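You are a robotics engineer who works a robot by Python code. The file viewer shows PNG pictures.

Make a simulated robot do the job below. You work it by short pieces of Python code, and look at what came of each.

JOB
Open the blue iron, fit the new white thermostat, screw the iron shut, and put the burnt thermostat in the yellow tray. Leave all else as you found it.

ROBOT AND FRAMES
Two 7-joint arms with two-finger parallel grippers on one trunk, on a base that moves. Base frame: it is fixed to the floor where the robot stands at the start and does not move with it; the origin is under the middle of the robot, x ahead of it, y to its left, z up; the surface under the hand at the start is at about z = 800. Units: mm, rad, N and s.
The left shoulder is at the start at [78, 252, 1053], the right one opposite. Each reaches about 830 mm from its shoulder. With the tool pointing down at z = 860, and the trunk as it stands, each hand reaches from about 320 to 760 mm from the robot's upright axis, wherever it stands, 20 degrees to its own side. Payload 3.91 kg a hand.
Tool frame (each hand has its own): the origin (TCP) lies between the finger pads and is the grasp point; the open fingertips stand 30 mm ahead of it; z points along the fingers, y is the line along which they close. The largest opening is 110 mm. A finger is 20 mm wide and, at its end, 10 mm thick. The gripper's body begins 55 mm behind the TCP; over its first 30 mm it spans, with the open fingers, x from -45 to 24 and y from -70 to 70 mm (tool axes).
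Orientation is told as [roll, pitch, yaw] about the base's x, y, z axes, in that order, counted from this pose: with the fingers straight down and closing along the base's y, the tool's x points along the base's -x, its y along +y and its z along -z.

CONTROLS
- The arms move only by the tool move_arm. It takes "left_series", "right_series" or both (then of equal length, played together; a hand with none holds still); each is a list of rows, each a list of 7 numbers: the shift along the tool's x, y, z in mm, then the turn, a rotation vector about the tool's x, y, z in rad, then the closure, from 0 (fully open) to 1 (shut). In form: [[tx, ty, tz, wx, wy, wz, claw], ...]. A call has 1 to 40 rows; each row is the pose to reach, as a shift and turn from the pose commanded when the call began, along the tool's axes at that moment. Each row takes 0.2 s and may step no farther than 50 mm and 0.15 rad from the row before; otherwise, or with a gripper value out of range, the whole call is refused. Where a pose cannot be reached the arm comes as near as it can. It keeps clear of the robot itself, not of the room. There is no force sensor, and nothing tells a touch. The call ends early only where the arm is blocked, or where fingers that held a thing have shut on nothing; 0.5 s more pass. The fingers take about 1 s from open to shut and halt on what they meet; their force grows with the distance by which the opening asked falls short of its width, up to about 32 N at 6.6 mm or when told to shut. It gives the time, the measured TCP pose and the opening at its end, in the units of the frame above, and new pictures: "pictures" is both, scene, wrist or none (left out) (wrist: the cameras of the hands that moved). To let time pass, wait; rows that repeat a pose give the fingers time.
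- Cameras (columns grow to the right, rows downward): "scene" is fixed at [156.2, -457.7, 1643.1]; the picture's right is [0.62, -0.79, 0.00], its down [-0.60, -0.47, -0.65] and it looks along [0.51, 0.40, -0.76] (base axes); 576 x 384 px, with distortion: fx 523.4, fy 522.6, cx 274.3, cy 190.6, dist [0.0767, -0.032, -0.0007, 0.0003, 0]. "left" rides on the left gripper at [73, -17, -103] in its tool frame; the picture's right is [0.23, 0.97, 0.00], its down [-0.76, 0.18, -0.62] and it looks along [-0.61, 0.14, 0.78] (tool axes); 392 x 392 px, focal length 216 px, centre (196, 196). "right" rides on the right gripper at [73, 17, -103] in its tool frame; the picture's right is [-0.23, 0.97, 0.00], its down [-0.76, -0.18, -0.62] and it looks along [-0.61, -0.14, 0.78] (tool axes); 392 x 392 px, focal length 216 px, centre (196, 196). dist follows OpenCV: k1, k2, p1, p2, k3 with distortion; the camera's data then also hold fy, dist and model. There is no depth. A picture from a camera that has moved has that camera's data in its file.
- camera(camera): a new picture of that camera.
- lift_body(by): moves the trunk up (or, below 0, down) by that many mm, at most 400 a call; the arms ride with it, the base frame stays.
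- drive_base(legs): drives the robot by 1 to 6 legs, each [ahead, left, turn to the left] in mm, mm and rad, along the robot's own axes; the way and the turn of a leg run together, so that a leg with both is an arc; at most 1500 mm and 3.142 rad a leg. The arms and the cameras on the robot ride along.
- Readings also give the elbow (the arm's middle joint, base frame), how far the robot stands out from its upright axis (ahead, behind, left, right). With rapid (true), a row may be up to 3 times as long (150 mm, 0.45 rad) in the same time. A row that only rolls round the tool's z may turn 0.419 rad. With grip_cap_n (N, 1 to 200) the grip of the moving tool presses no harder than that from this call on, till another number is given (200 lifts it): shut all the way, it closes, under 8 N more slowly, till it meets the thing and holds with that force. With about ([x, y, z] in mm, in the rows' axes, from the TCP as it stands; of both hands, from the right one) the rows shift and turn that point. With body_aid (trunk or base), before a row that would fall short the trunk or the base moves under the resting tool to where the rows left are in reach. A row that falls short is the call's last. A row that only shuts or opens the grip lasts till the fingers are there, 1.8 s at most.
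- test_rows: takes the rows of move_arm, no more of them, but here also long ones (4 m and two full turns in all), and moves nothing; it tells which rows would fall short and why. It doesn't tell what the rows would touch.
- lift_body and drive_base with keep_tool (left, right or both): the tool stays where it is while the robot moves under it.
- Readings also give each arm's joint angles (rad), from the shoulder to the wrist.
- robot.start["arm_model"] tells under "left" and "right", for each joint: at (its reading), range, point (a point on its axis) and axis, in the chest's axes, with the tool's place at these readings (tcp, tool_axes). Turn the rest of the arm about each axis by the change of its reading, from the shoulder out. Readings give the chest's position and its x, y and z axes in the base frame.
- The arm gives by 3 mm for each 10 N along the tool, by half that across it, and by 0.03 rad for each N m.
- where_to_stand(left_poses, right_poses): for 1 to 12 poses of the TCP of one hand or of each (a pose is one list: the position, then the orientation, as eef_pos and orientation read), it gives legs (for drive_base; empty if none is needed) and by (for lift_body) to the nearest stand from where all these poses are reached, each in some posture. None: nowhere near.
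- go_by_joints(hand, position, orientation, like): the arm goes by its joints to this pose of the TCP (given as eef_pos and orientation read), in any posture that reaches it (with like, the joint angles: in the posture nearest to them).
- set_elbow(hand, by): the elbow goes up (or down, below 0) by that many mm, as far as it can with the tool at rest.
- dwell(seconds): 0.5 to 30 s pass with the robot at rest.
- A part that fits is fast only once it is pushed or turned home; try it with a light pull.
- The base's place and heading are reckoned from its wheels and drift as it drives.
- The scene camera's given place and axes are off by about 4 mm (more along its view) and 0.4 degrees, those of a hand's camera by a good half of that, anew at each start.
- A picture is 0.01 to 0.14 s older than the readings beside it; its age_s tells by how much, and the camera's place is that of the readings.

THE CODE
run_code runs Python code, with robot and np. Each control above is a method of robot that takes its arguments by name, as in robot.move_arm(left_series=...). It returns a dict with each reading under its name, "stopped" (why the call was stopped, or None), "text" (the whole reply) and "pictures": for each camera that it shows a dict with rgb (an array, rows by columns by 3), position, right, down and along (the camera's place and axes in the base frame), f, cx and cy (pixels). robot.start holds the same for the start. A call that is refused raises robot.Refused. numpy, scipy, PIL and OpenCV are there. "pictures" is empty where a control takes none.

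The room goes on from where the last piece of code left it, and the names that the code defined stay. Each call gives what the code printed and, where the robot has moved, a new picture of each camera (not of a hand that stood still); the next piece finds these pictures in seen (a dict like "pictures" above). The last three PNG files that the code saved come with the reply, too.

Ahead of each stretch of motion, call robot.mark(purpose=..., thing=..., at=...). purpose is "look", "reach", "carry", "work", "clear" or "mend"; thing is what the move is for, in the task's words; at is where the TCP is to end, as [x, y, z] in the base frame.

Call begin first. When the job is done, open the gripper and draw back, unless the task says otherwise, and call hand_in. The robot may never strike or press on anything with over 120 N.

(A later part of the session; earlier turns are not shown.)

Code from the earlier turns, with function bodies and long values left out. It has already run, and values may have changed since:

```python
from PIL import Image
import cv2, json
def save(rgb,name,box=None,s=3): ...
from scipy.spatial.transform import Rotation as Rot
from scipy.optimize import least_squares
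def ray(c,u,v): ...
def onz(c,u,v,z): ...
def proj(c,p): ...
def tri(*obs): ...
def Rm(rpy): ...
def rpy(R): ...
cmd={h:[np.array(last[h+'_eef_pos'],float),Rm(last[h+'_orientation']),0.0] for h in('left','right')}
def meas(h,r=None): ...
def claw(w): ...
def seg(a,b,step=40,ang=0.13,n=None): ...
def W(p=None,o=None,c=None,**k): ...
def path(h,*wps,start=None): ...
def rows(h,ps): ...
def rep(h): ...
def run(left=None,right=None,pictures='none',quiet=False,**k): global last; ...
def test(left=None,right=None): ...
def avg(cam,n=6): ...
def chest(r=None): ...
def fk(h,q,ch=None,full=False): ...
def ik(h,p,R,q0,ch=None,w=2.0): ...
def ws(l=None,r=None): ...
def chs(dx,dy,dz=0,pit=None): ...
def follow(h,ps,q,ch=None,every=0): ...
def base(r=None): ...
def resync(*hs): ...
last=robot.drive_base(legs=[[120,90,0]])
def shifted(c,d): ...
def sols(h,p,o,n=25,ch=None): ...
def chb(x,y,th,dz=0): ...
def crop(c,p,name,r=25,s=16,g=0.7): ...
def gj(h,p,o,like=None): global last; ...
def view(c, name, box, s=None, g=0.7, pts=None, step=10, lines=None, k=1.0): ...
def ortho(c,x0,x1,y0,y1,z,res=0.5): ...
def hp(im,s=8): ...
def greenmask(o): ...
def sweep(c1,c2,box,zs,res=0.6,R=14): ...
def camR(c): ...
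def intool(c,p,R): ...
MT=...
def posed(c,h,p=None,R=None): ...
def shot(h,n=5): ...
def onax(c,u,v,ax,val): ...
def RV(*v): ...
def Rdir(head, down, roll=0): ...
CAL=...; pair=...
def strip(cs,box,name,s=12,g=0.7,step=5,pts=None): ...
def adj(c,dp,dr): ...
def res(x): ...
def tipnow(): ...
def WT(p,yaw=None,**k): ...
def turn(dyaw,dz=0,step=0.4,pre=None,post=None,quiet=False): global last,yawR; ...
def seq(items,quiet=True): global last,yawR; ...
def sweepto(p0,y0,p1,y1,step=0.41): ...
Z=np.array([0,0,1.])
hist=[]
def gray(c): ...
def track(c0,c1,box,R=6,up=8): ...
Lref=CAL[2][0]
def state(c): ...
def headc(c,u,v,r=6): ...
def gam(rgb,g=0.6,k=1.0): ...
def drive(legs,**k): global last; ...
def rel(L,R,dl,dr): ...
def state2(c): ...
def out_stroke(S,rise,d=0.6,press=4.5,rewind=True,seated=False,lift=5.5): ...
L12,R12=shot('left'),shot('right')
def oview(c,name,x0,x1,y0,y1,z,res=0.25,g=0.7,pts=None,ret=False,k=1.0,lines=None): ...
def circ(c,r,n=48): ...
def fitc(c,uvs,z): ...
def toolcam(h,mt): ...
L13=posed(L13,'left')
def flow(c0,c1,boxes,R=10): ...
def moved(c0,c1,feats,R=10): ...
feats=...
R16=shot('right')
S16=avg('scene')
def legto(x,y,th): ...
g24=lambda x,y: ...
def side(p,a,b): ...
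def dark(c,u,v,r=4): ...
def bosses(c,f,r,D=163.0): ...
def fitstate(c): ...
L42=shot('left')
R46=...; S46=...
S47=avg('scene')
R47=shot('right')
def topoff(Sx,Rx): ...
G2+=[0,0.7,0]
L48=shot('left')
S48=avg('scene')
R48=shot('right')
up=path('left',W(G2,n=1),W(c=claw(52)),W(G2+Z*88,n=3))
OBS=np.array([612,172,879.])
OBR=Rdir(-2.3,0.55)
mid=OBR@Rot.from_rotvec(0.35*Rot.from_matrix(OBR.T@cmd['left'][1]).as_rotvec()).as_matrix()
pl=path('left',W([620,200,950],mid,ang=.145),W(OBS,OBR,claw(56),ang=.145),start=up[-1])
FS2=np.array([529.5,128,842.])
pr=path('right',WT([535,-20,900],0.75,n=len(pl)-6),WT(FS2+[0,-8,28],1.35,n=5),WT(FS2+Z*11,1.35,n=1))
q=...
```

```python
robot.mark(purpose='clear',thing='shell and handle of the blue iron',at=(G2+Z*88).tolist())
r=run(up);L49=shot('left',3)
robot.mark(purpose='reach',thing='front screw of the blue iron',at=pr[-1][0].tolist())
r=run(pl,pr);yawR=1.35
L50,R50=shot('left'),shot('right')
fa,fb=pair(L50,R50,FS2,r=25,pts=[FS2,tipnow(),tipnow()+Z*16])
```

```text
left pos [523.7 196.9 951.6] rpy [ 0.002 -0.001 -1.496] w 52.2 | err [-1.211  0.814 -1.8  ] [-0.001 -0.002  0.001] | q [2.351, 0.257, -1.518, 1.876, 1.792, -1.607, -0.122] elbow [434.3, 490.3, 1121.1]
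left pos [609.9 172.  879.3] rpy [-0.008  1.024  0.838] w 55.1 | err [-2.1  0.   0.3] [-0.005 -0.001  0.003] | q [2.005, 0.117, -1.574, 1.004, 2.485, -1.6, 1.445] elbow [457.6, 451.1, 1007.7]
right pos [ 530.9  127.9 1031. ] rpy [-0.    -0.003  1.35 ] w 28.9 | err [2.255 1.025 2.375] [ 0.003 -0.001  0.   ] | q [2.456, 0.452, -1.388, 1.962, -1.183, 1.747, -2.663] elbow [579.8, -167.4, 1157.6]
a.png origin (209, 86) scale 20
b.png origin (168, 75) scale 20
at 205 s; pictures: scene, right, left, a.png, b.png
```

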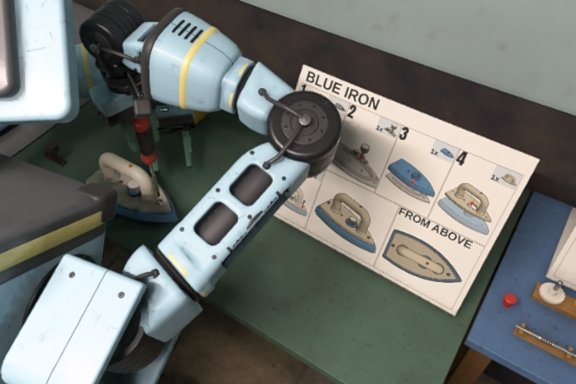

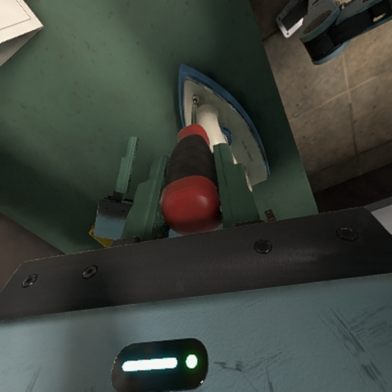

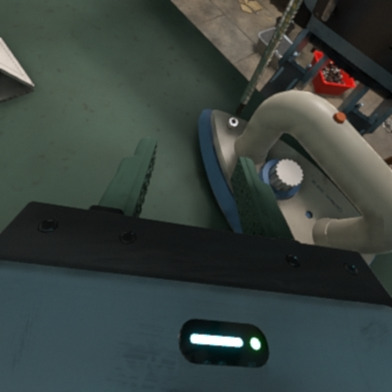

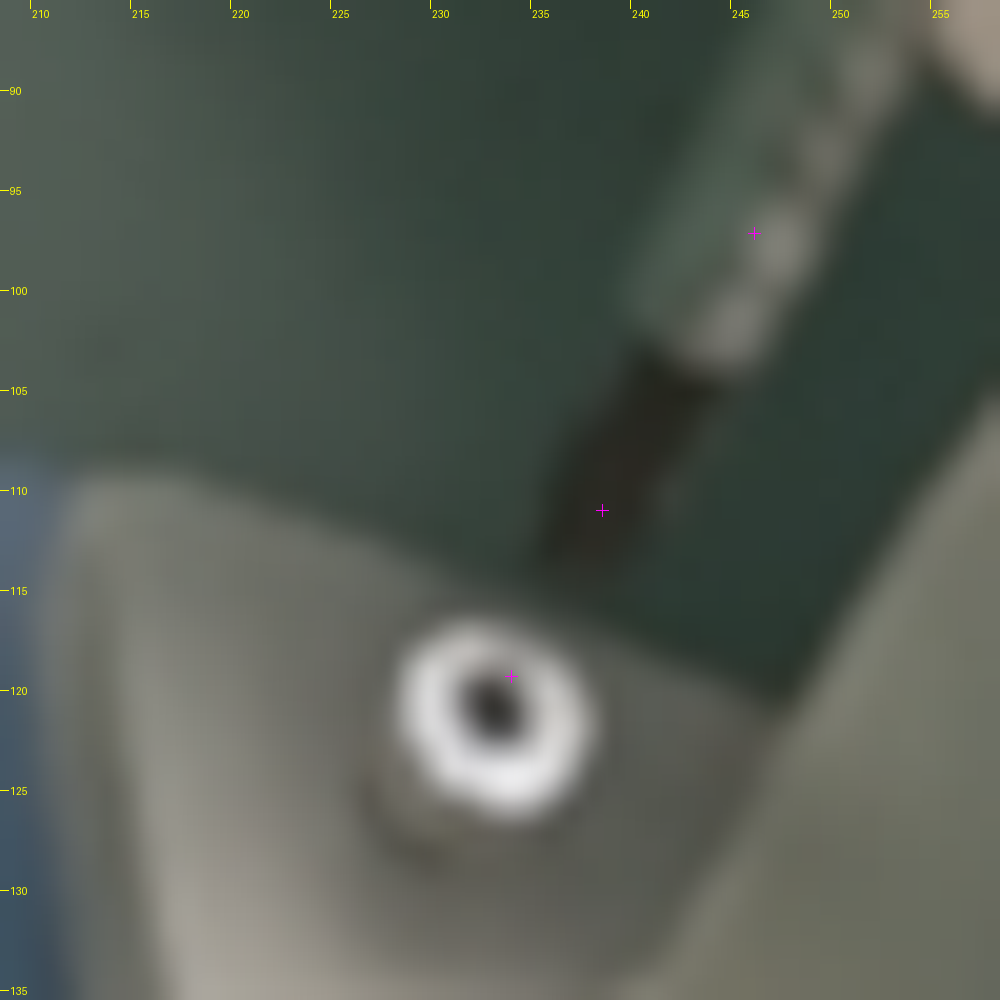

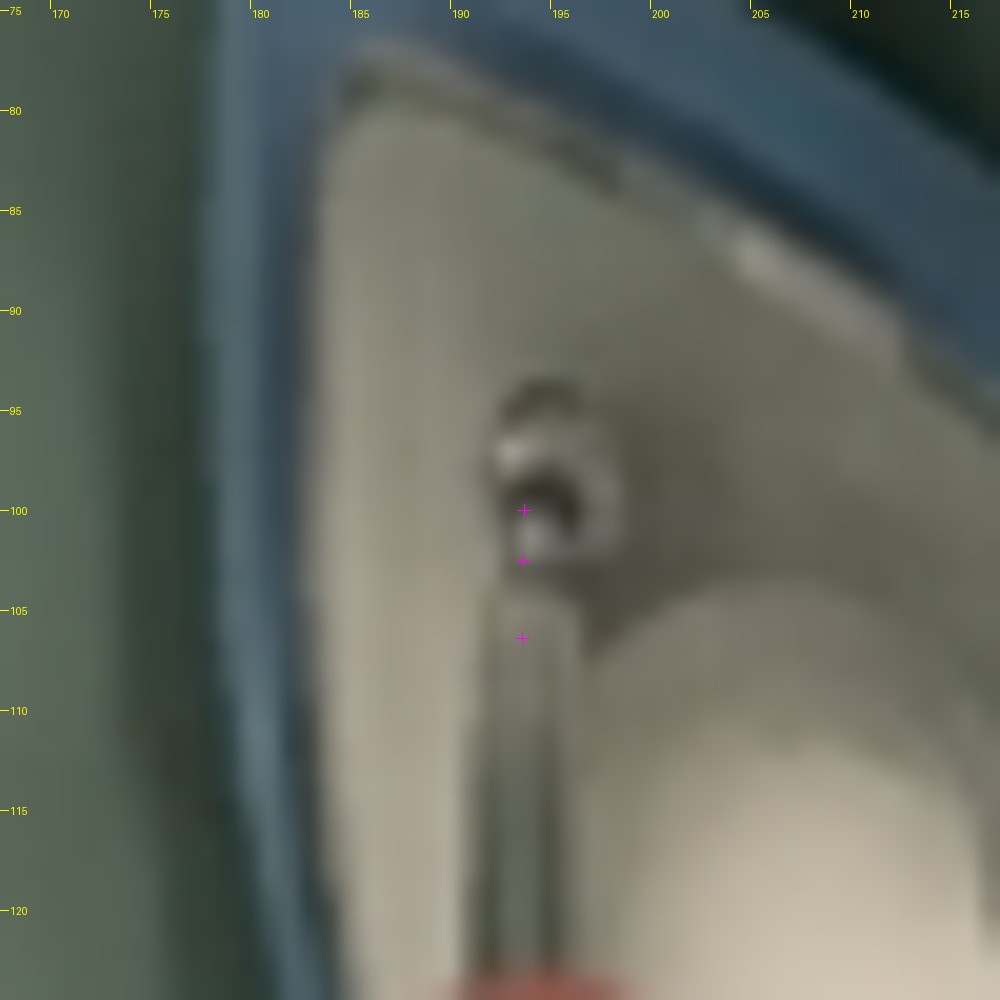

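```python
def ring(c,u,v,r=7,thr=None):
    g=np.asarray(c['rgb'],np.float32);u=int(round(u));v=int(round(v));p=cv2.resize(g[v-r:v+r+1,u-r:u+r+1],None,fx=10,fy=10,interpolation=cv2.INTER_CUBIC)
    m=((p[...,2]>0.93*p[...,0])&(p[...,2]>(thr or 150))).astype(np.uint8)
    h=cv2.convexHull(cv2.findNonZero(m));mm=np.zeros_like(m);cv2.fillPoly(mm,[h],1)
    cs=cv2.findContours(mm,cv2.RETR_EXTERNAL,cv2.CHAIN_APPROX_NONE)[0][0][::6,0]
    return (cs+.5)/10-.5+[u-r,v-r]
def tilt(c,uv,z):
    def f(x):
        n=np.array([x[2],x[3],1]);n/=np.linalg.norm(n);C=np.array([x[0],x[1],z]);o=[]
        for u,v in uv:
            a,d=ray(c,u,v);o.append(np.linalg.norm(a+d*((C-a)@n)/(d@n)-C)-x[4])
        return o
    s=least_squares(f,np.r_[onz(c,*uv.mean(0),z)[:2],0,0,4]);return s.x
print('tight',tilt(Lref,ring(Lref,223,125),838.7),tilt(CAL[1][0],ring(CAL[1][0],223,125),838.7))
for h in hist[-3:]: print('loose',tilt(h[1],ring(h[1],223,123),842))
print('rear',tilt(L12,ring(L12,218,119,thr=115),842))
for t in(110,130,150): print('now',tilt(L50,ring(L50,233,121,thr=t),842.5))
Lq=posed(hist[-1][1],'left',hist[-1][1]['tp'],hist[-1][1]['tR'])
Image.fromarray(np.hstack([oview(c,0,500,555,95,150,835.4,0.08,ret=True) for c in(Lq,L50)])).save('a.png')
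fb=strip([L13,L49],(195,0,250,30),'b.png',s=12)
```

```text
tight [529.943 126.514   0.089  -0.029   4.554] [529.604 126.856   0.134  -0.125   4.157]
loose [530.925 126.057   0.008  -0.033   4.564]
loose [530.554 125.768   0.025   0.007   4.816]
loose [530.997 126.363   0.035  -0.011   4.549]
rear [516.276 290.176   0.027  -0.036   4.208]
now [532.242 129.775   0.044   0.09    4.475]
now [532.285 129.819   0.017   0.085   4.259]
now [532.353 129.875  -0.004   0.069   4.024]
b.png origin (195, 0) scale 12 panel 660
at 205 s; pictures: a.png, b.png
```

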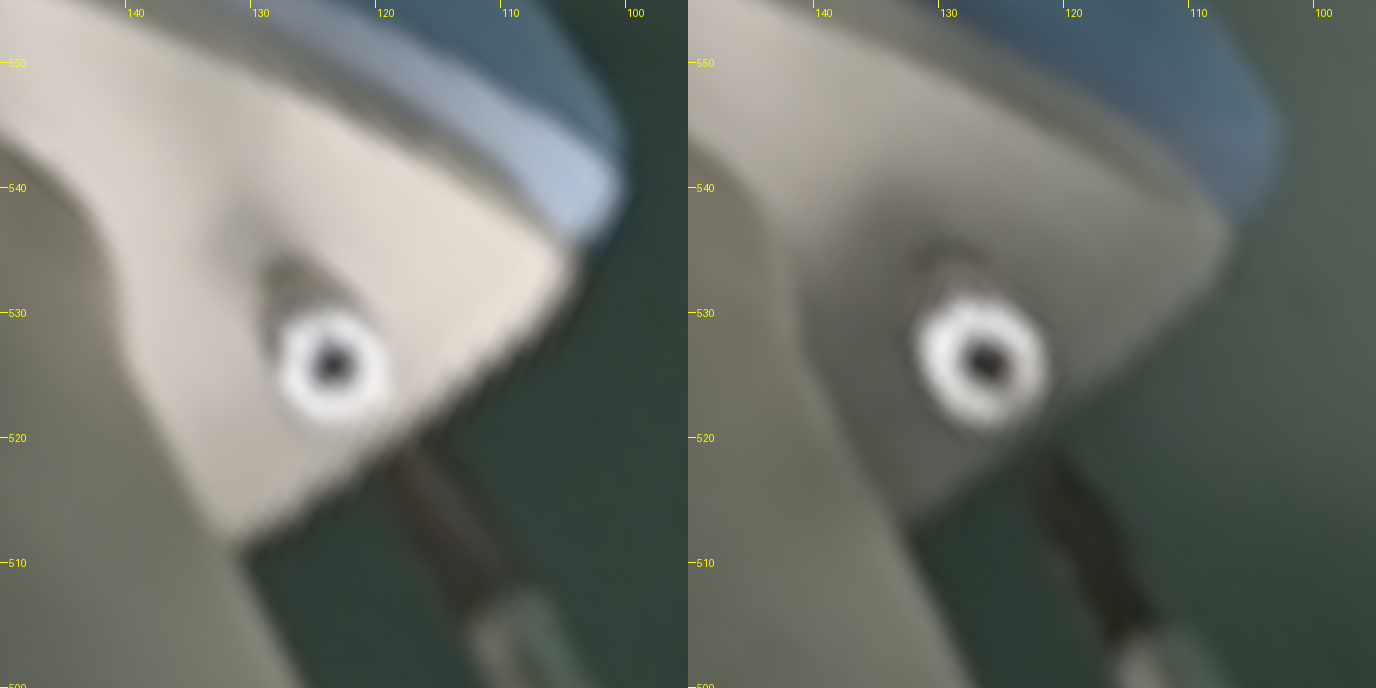

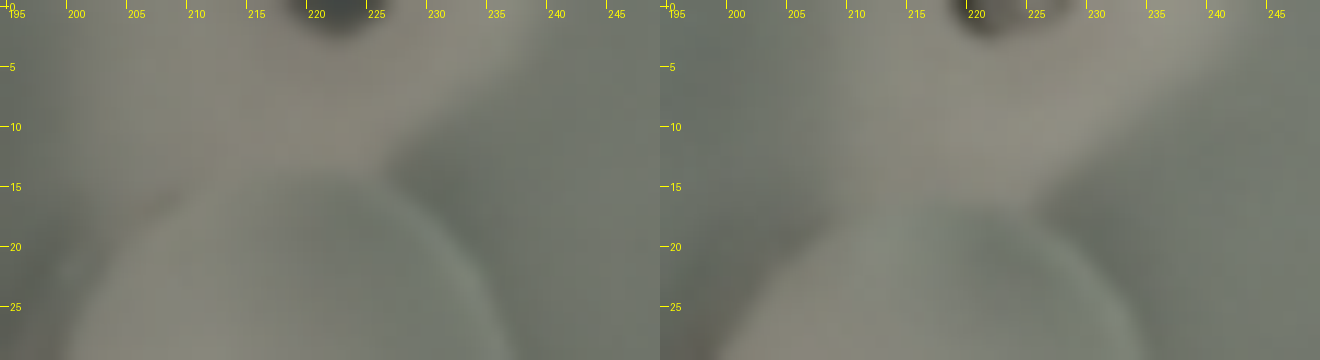

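```python
d=rel(L50,R50,np.array([233.2-236.8,121.2-115.0]),np.array([194.9-193.9,99.9-102.7]))
Hd=tipnow()+d;print(Hd)
FS3=Hd+[0.3,-1.8,-1.0]
r=run(right=path('right',WT(Hd+Z*3,n=2),WT(Hd-Z*1.3,n=2)))
L51,R51=shot('left'),shot('right')
fa=strip([L50,L51],(212,95,257,140),'a.png',s=14)
fb=strip([R50,R51],(178,82,212,118),'b.png',s=14)
```

```text
rel [-1.139 -0.526 -9.453] [ 0.255  0.091 -0.327 -0.167]
[528.361 127.474 843.547]
right pos [ 529.7  129.  1019.1] rpy [ 0.002 -0.003  1.35 ] w 28.9 | err [2.193 2.65  1.229] [0.003 0.001 0.   ] | q [2.435, 0.457, -1.398, 1.983, -1.204, 1.731, -2.655] elbow [581.4, -172.1, 1146.8]
a.png origin (212, 95) scale 14 panel 630
b.png origin (178, 82) scale 14 panel 476
at 206 s; pictures: scene, right, a.png, b.png
```

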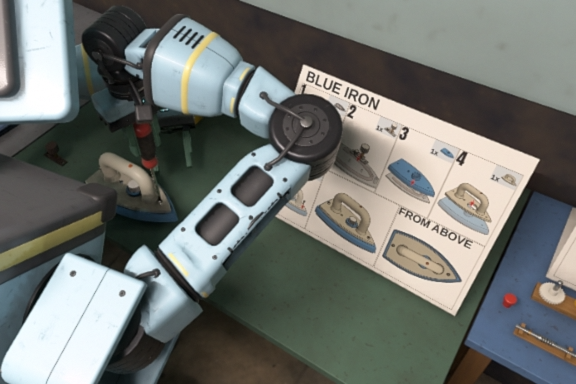

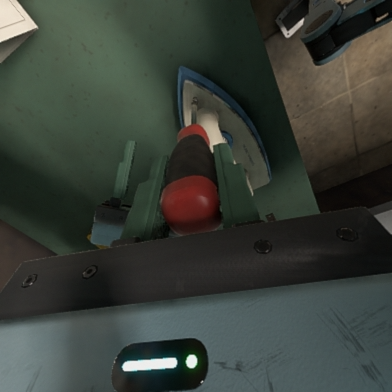

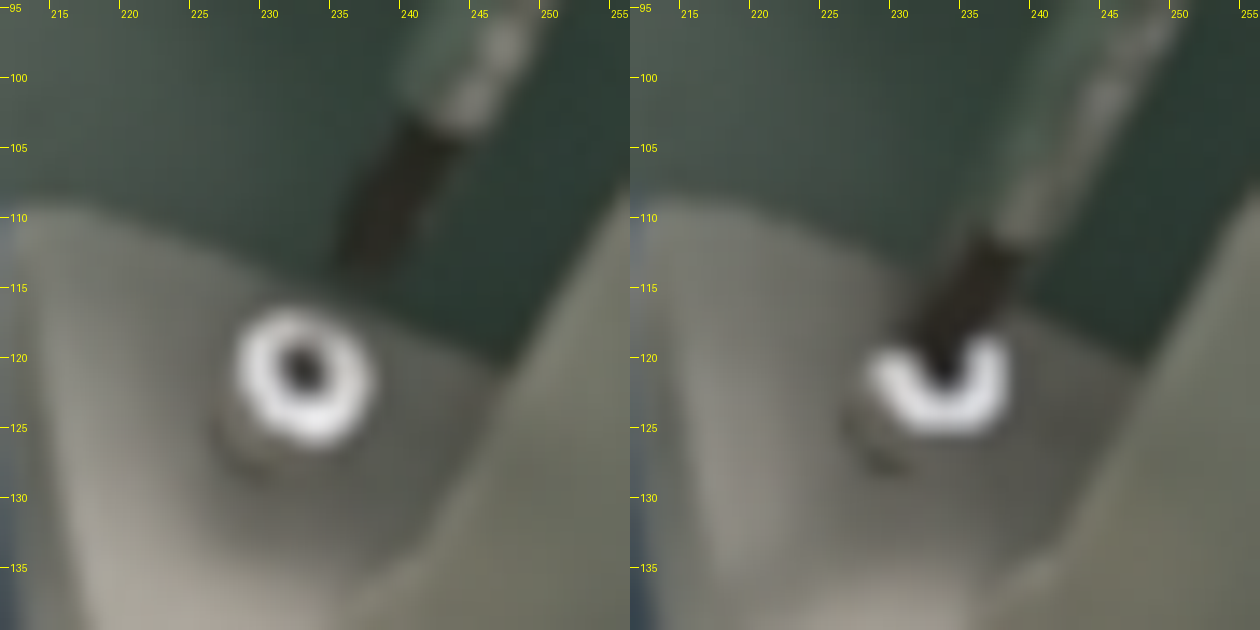

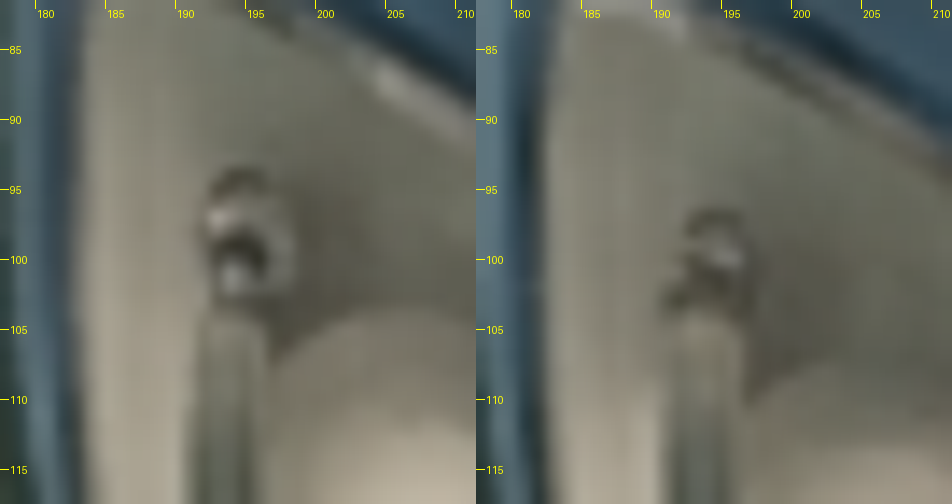

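```python
print(onz(R50,194.5,96.0,835.4),onz(R51,194.7,98.9,835.4),FS3)
robot.mark(purpose='work',thing='front screw of the blue iron',at=(FS3+Z*172).tolist())
r=run(right=path('right',WT(FS3-Z*1.2,n=2),WT(FS3-Z*3.3,n=2)))
L52,R52=shot('left'),shot('right')
fa=strip([L51,L52],(212,95,257,140),'a.png',s=14)
fb=strip([R51,R52],(178,82,212,118),'b.png',s=14)
print(track(L50,L52,(197,105,222,140)),track(L50,L52,(265,155,305,195)))
```

```text
[527.263 125.599 835.4  ] [526.194 125.848 835.4  ] [528.661 125.674 842.547]
right pos [ 529.5  125.3 1017.1] rpy [ 0.    -0.004  1.35 ] w 28.9 | err [1.693 0.75  2.229] [ 0.004 -0.001 -0.   ] | q [2.431, 0.466, -1.398, 1.995, -1.208, 1.73, -2.653] elbow [581.6, -170.3, 1148.4]
a.png origin (212, 95) scale 14 panel 630
b.png origin (178, 82) scale 14 panel 476
(array([ 0.25, -0.25]), 0.97) (array([ 0.625, -0.25 ]), 1.0)
at 207 s; pictures: scene, a.png, b.png
```

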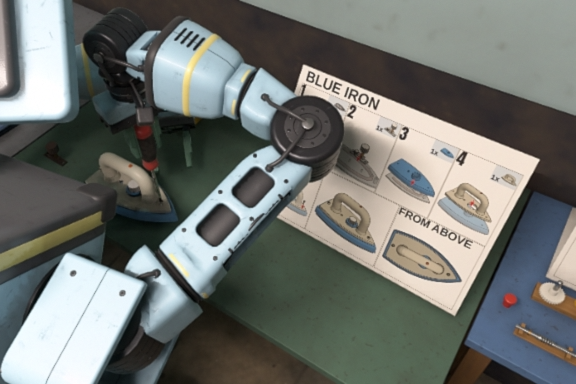

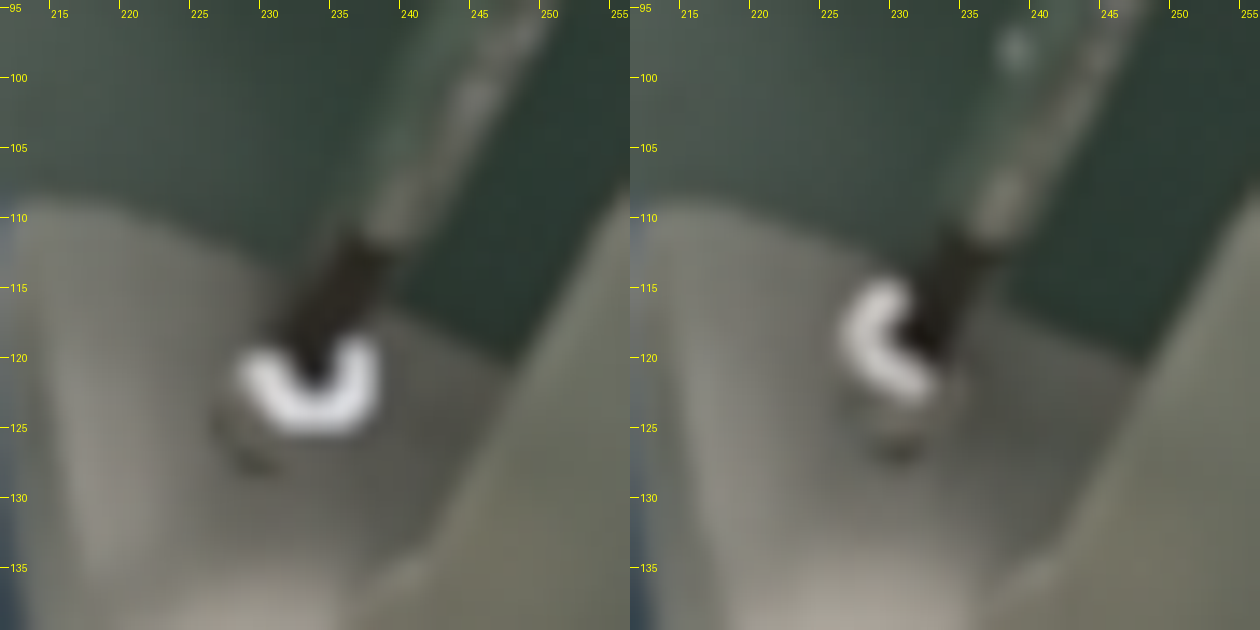

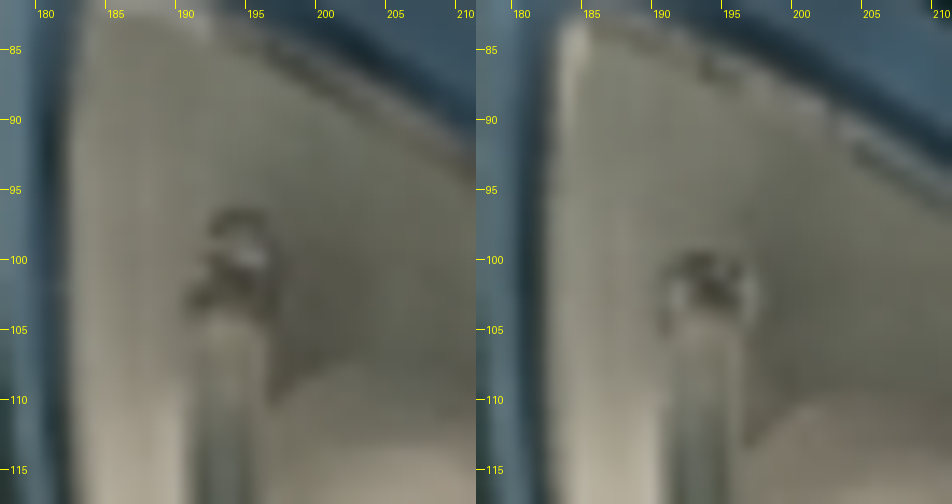

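```python
FS3+=[-0.3,1.1,0]
seq([(FS3-Z*3.3,yawR)]+sweepto(FS3-Z*3.3,yawR,FS3-Z*4,-0.25))
L53,R53=shot('left'),shot('right')
fa=strip([L50,L52,L53],(212,100,252,140),'a.png',s=13)
fb=strip([R52,R53],(178,82,212,118),'b.png',s=14)
print(track(L50,L53,(197,105,222,140)),track(L50,L53,(265,155,305,195)))
```

```text
yaw -0.25 tip [528.361 126.774 838.547] err [1.338 0.839 1.629] [-0.    -0.004 -0.003] q7 -1.119 w 28.9 t 208.6
a.png origin (212, 100) scale 13 panel 520
b.png origin (178, 82) scale 14 panel 476
(array([-0.75,  0.  ]), 0.98) (array([ 0.  , -0.25]), 1.0)
at 209 s; pictures: scene, right, a.png, b.png
```

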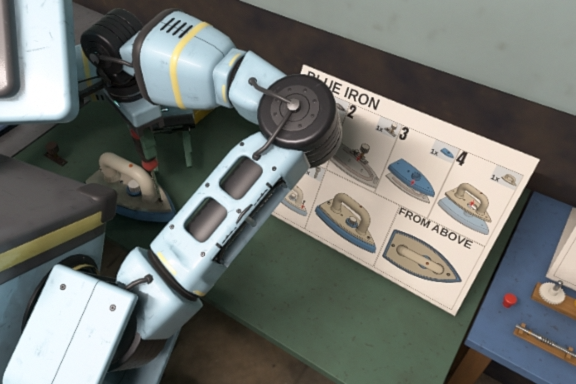

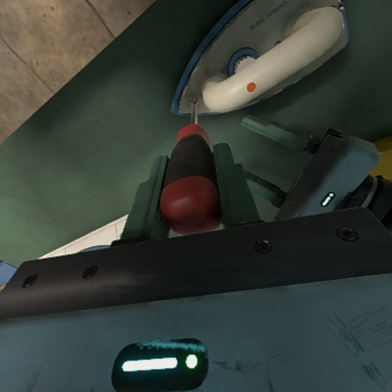

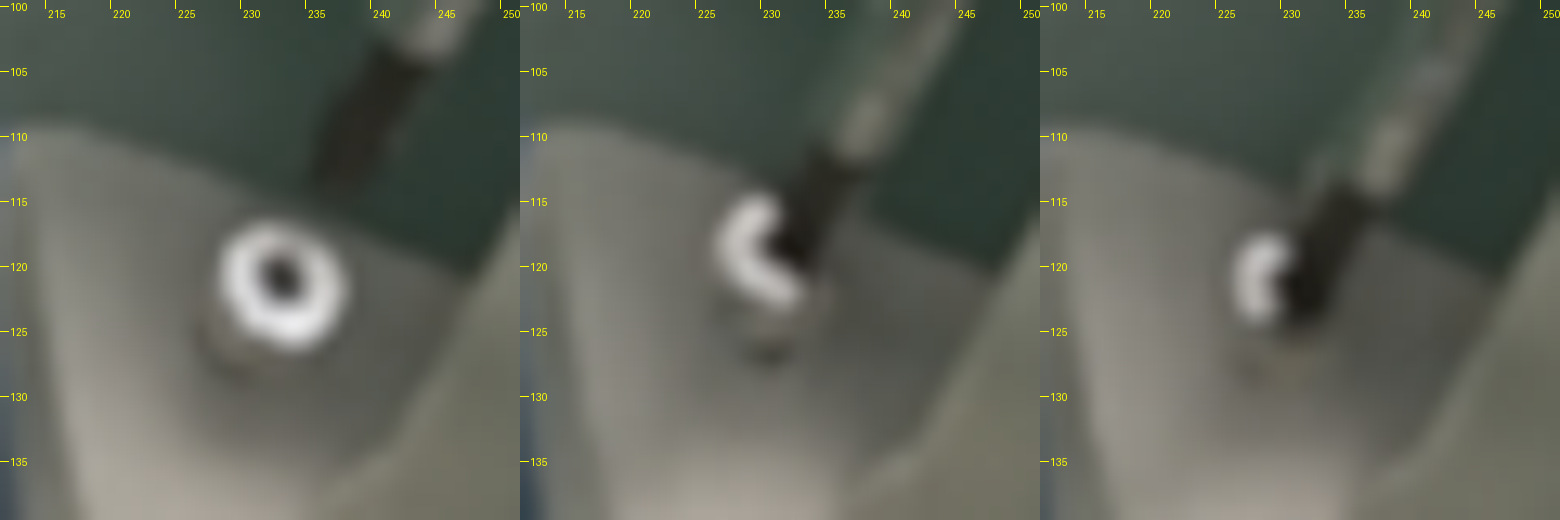

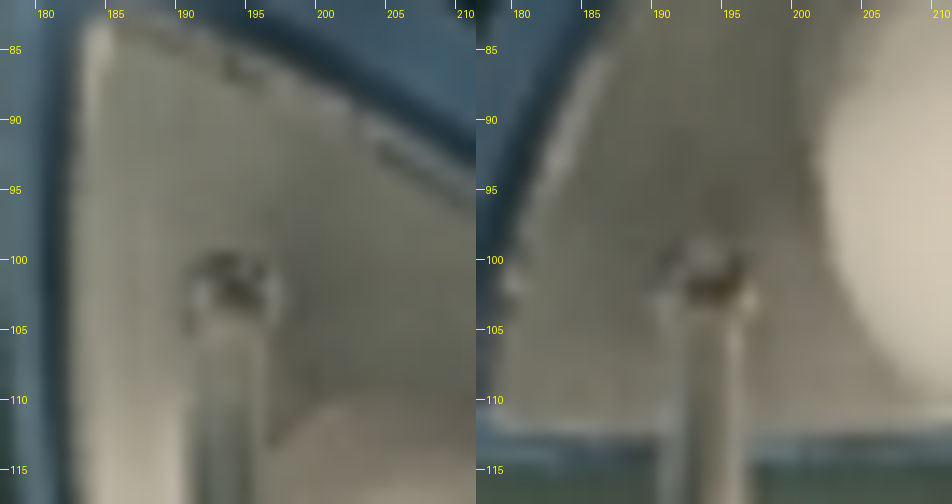

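```python
YA,YB=-4.25,1.38
FS3+=[-0.4,0.2,0]
seq(sweepto(tipnow(),yawR,FS3-Z*5.3,YA))
Le=shot('left',3)
u=FS3+Z*5
seq([(u,YA)]+sweepto(u,YA,u,YB))
L54,R54=shot('left'),shot('right')
def st3(c,thr=130):
    d,q=track(L50,c,(197,105,222,140));k,_=track(L50,c,(295,200,345,245),R=14)
    try: p=ring(c,231+d[0],122+d[1],thr=thr);p=(p.max(0)+p.min(0))/2
    except Exception: p=np.zeros(2)
    print('iron',d,q,'heel',k,'head',p-d);return d,k,p-d
st3(Le);st3(L54)
fa=strip([L53,Le,L54],(212,100,252,140),'a.png',s=13)
fb=strip([R53,R54],(178,82,212,118),'b.png',s=14)
```

```text
yaw -4.25 tip [527.961 126.974 837.247] err [2.692 0.738 1.729] [ 0.011 -0.002  0.005] q7 2.754 w 28.9 t 211.3
yaw 1.38 tip [527.961 126.974 847.547] err [1.159 1.076 2.329] [ 0.003 -0.002 -0.003] q7 -2.641 w 28.9 t 214.8
iron [-0.375 -0.25 ] 0.97 heel [ 0.5   -0.125] head [0.375 0.25 ]
iron [-0.125  0.   ] 0.96 heel [ 0.5   -0.125] head [229.025 119.6  ]
a.png origin (212, 100) scale 13 panel 520
b.png origin (178, 82) scale 14 panel 476
at 215 s; pictures: scene, right, a.png, b.png
```

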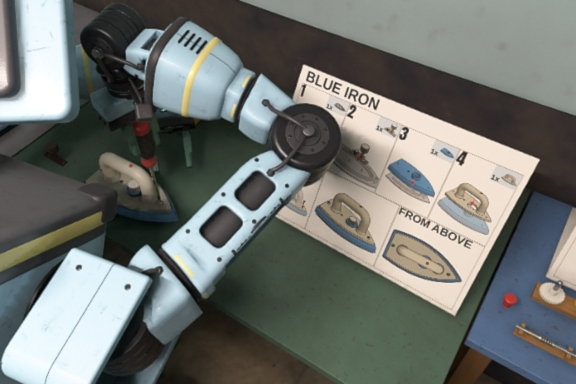

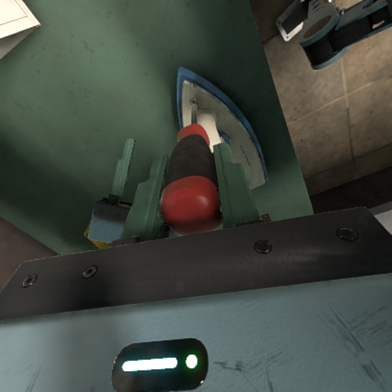

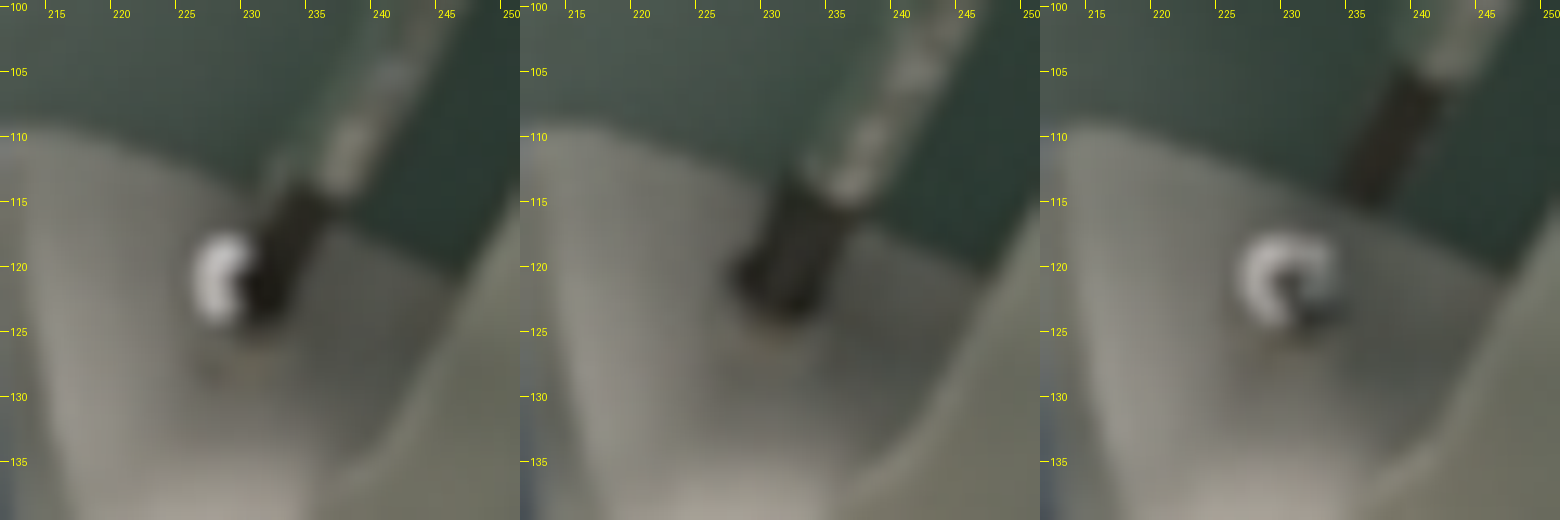

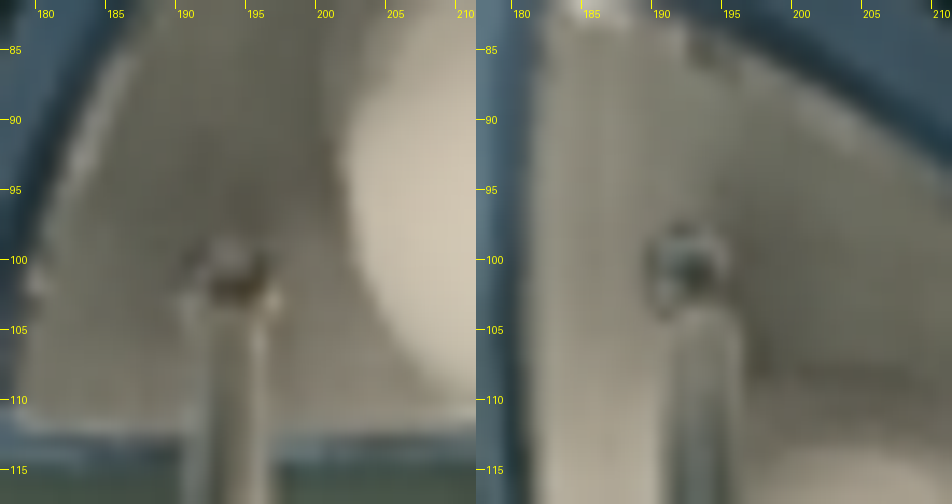

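```python
d=rel(L54,R54,np.array([230.7-235.4,121.3-116.5]),np.array([192.7-193.9,100.8-102.7]));print(tipnow()+d)
OB=np.array([d[0],d[1],0])*0.8;OA=np.array([-0.3,-0.6,0])
def in_stroke(S,depth,d=0.63,press=5,rewind=True,to=None,lift=5.5):
    to=YA if to is None else to;f=(yawR-to)/(YB-YA)
    a=S+OB-Z*(depth+press);b=S+OB+(OA-OB)*f-Z*(depth+d*f+press)
    seq([(S+OB-Z*(depth-1),yawR),(a,yawR)]+sweepto(a,yawR,b,to));c=(shot('left',3),shot('right',2))
    if rewind:
        u=b+Z*(press+lift)
        seq([(u,to)]+sweepto(u,to,S+OB+Z*(lift-depth-d),YB))
    return c
h3=[]
c=in_stroke(FS3,0.9);h3.append((c,shot('left'),shot('right')))
st3(c[0]);st3(h3[-1][1],thr=110)
fa=strip([L54,c[0],h3[-1][1]],(212,100,252,140),'a.png',s=13)
fb=strip([R54,c[1],h3[-1][2]],(178,82,212,118),'b.png',s=14)
```

```text
rel [ 1.359 -1.063 -7.028] [ 0.091  0.031 -0.113 -0.06 ]
[529.32  125.911 840.519]
yaw -4.25 tip [527.661 126.374 836.017] err [0.992 1.838 2.559] [ 0.002 -0.01  -0.004] q7 2.752 w 28.9 t 218.5
yaw 1.38 tip [529.049 126.124 846.517] err [1.572 1.326 0.659] [ 0.003  0.003 -0.001] q7 -2.651 w 28.9 t 221.9
iron [-1.    -0.375] 0.97 heel [-0.375 -0.375] head [1.    0.375]
iron [-0.375 -1.125] 0.97 heel [-0.125 -0.625] head [0.375 1.125]
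a.png origin (212, 100) scale 13 panel 520
b.png origin (178, 82) scale 14 panel 476
at 222 s; pictures: scene, a.png, b.png
```

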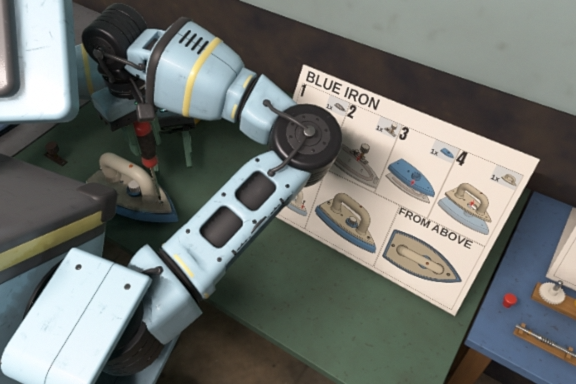

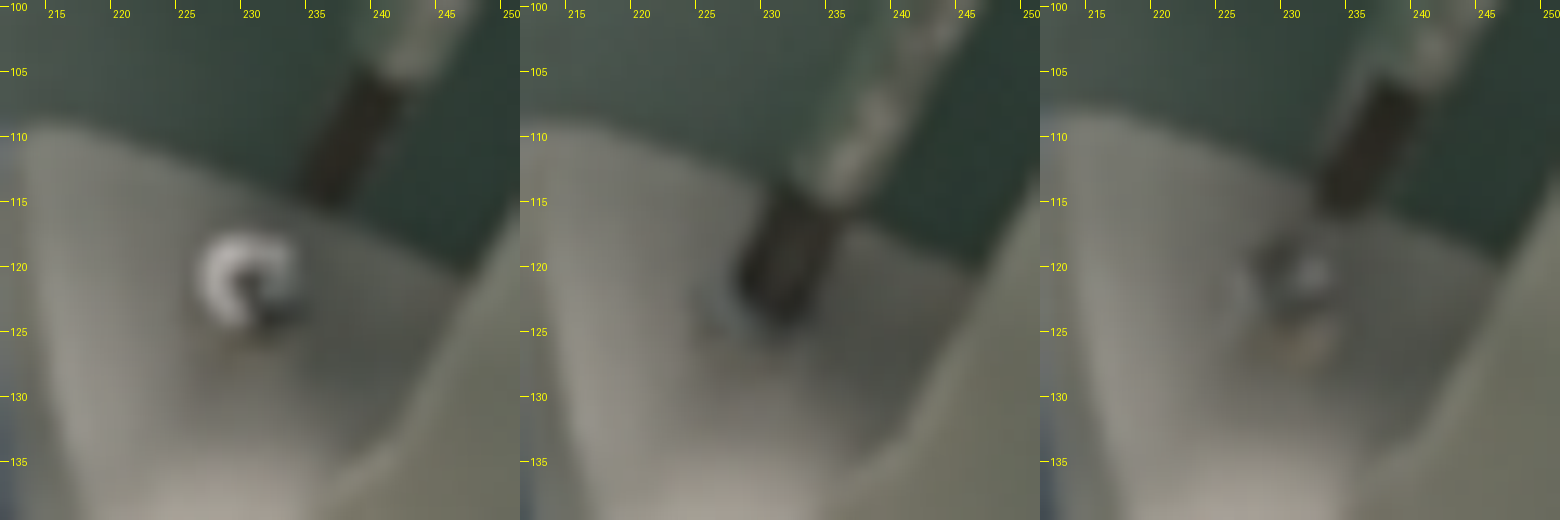

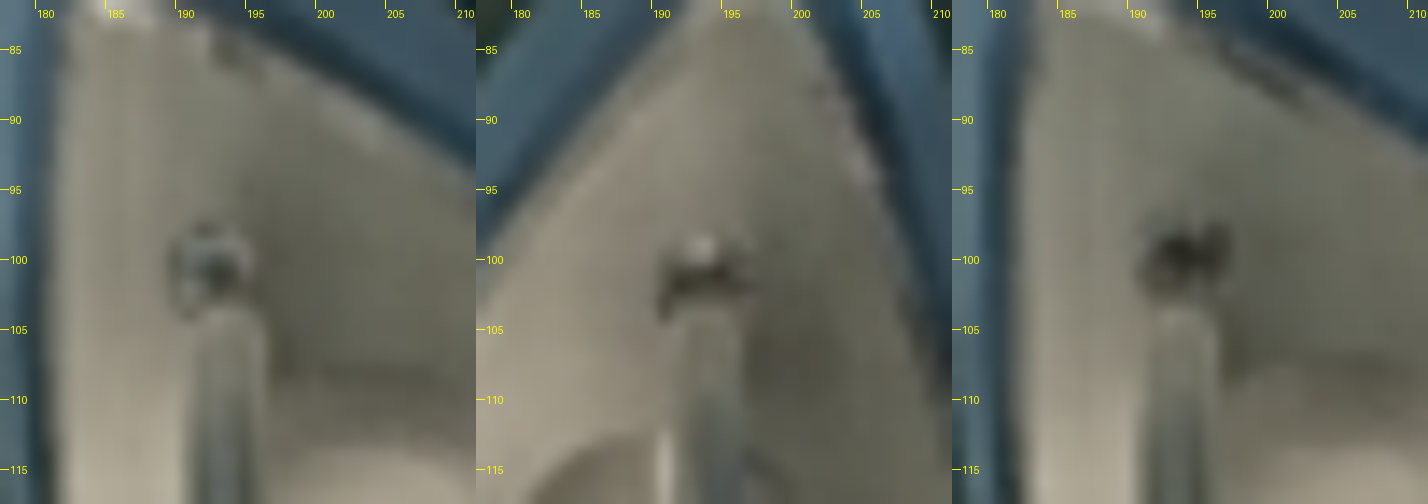

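```python
FS3+=[-0.4,-0.9,0];OA=np.array([-0.3,0.2,0])
def iron_xy(c,ref=None,box=(197,105,222,140),p=(534,110,833)):
    ref=ref or L50;d,q=track(ref,c,box);uv=proj(ref,p);return onz(ref,*(uv+d),p[2])-np.array(p)
I0=iron_xy(h3[-1][1]);depth=1.5
for i in range(2):
    S=FS3+iron_xy(h3[-1][1])-I0
    c=in_stroke(S,depth);depth+=0.63;h3.append((c,shot('left'),shot('right')))
    st3(c[0]);d_,k_,_=st3(h3[-1][1],thr=110)
    if np.linalg.norm(k_-d_)>4: break
fa=strip([Le]+[h[0][0] for h in h3],(212,100,252,140),'a.png',s=10)
fb=strip([L54]+[h[1] for h in h3],(212,100,252,140),'b.png',s=10)
fc=strip([R54]+[h[2] for h in h3],(178,82,212,118),'c.png',s=11)
```

```text
yaw -4.25 tip [527.261 126.274 835.417] err [0.892 0.738 2.759] [ 0.008 -0.006  0.003] q7 2.747 w 28.9 t 225.5
yaw 1.38 tip [528.649 125.224 845.917] err [1.572 1.226 0.759] [ 0.    -0.003 -0.   ] q7 -2.648 w 28.9 t 229.0
iron [-0.625 -1.125] 0.97 heel [-0.5  -0.75] head [0.625 1.125]
iron [-0.125 -1.5  ] 0.97 heel [-0.75 -1.  ] head [0.125 1.5  ]
yaw -4.25 tip [526.77  126.028 834.787] err [3.183 1.084 3.089] [ 0.003 -0.002 -0.003] q7 2.754 w 28.9 t 232.7
yaw 1.38 tip [528.157 124.978 845.287] err [2.464 1.572 1.689] [ 0.002  0.001 -0.001] q7 -2.644 w 28.9 t 236.1
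iron [-0.5 -1.5] 0.96 heel [-0.875 -1.125] head [0.5 1.5]
iron [-0.25  -1.375] 0.96 heel [-1.    -1.125] head [0.25  1.375]
a.png origin (212, 100) scale 10 panel 400
b.png origin (212, 100) scale 10 panel 400
c.png origin (178, 82) scale 11 panel 374
at 236 s; pictures: scene, a.png, b.png, c.png
```

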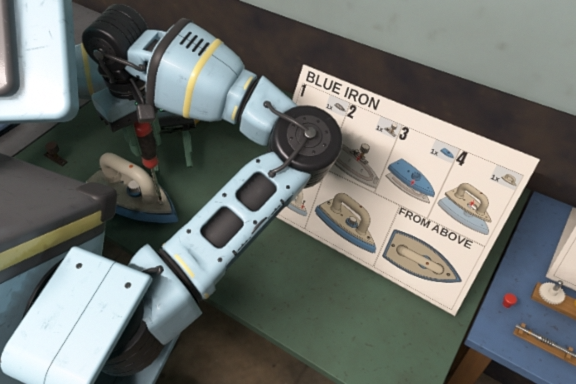

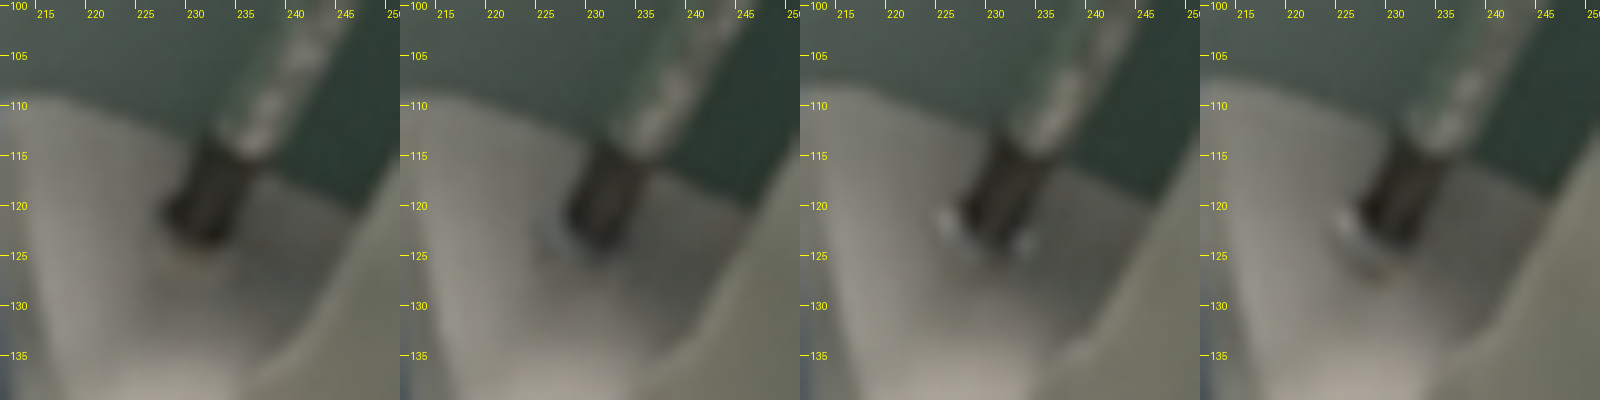

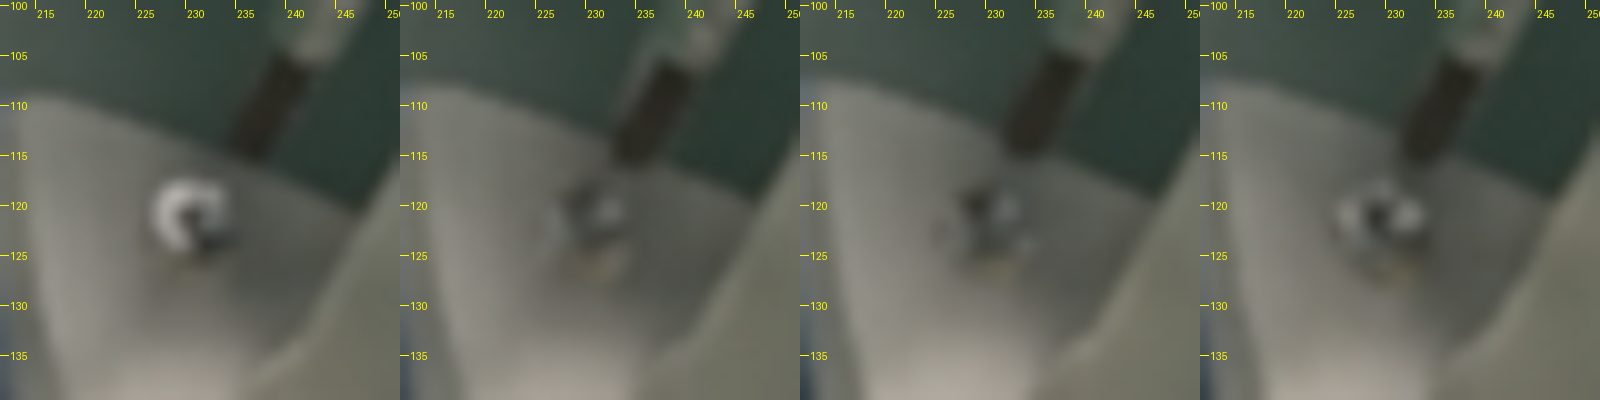

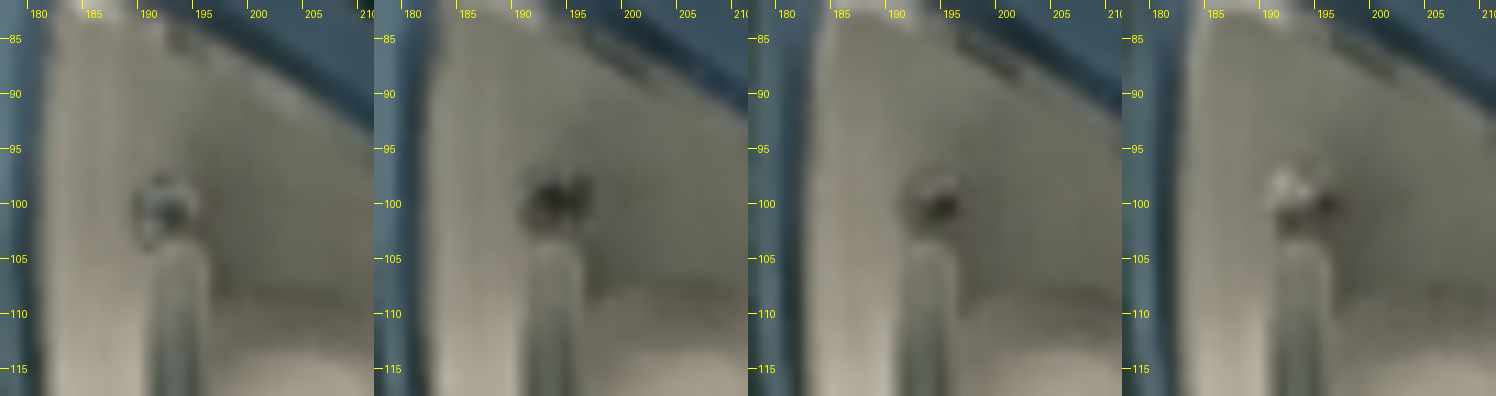

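```python
def relshift(c): print('knob',track(L50,c,(277,157,305,188)),'collar',track(L50,c,(258,158,272,176)),'hole',track(L50,c,(300,206,318,222)),'post',track(L50,c,(310,215,340,246)),'tip',track(L50,c,(197,105,222,140)))
relshift(h3[-1][1])
S=FS3+iron_xy(h3[-1][1])-I0+[0,-0.4,0]
c=in_stroke(S,depth);depth+=0.6;h3.append((c,shot('left'),shot('right')))
relshift(h3[-1][1])
fa=strip([h[0][0] for h in h3],(212,100,252,140),'a.png',s=10)
fb=strip([h[1] for h in h3],(212,100,252,140),'b.png',s=10)
fc=strip([L50,h3[-1][1]],(245,145,335,235),'c.png',s=8,step=10)
```

```text
knob (array([-0.625, -2.   ]), 1.0) collar (array([-0.875, -1.375]), 0.98) hole (array([-0.625, -1.75 ]), 0.99) post (array([-0.875, -1.375]), 0.94) tip (array([-0.25 , -1.375]), 0.96)
yaw -4.25 tip [526.972 125.692 834.157] err [2.081 0.42  1.619] [ 0.004 -0.003  0.001] q7 2.765 w 28.9 t 239.7
yaw 1.38 tip [528.359 124.642 844.657] err [2.162 0.108 3.119] [ 0.001  0.001 -0.004] q7 -2.648 w 28.9 t 243.1
knob (array([ 0.  , -2.25]), 1.0) collar (array([-0.125, -2.125]), 0.98) hole (array([-0.25, -1.75]), 0.99) post (array([-0.375, -1.625]), 0.92) tip (array([-0.125, -1.875]), 0.98)
a.png origin (212, 100) scale 10 panel 400
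b.png origin (212, 100) scale 10 panel 400
c.png origin (245, 145) scale 8 panel 720
at 243 s; pictures: scene, a.png, b.png, c.png
```

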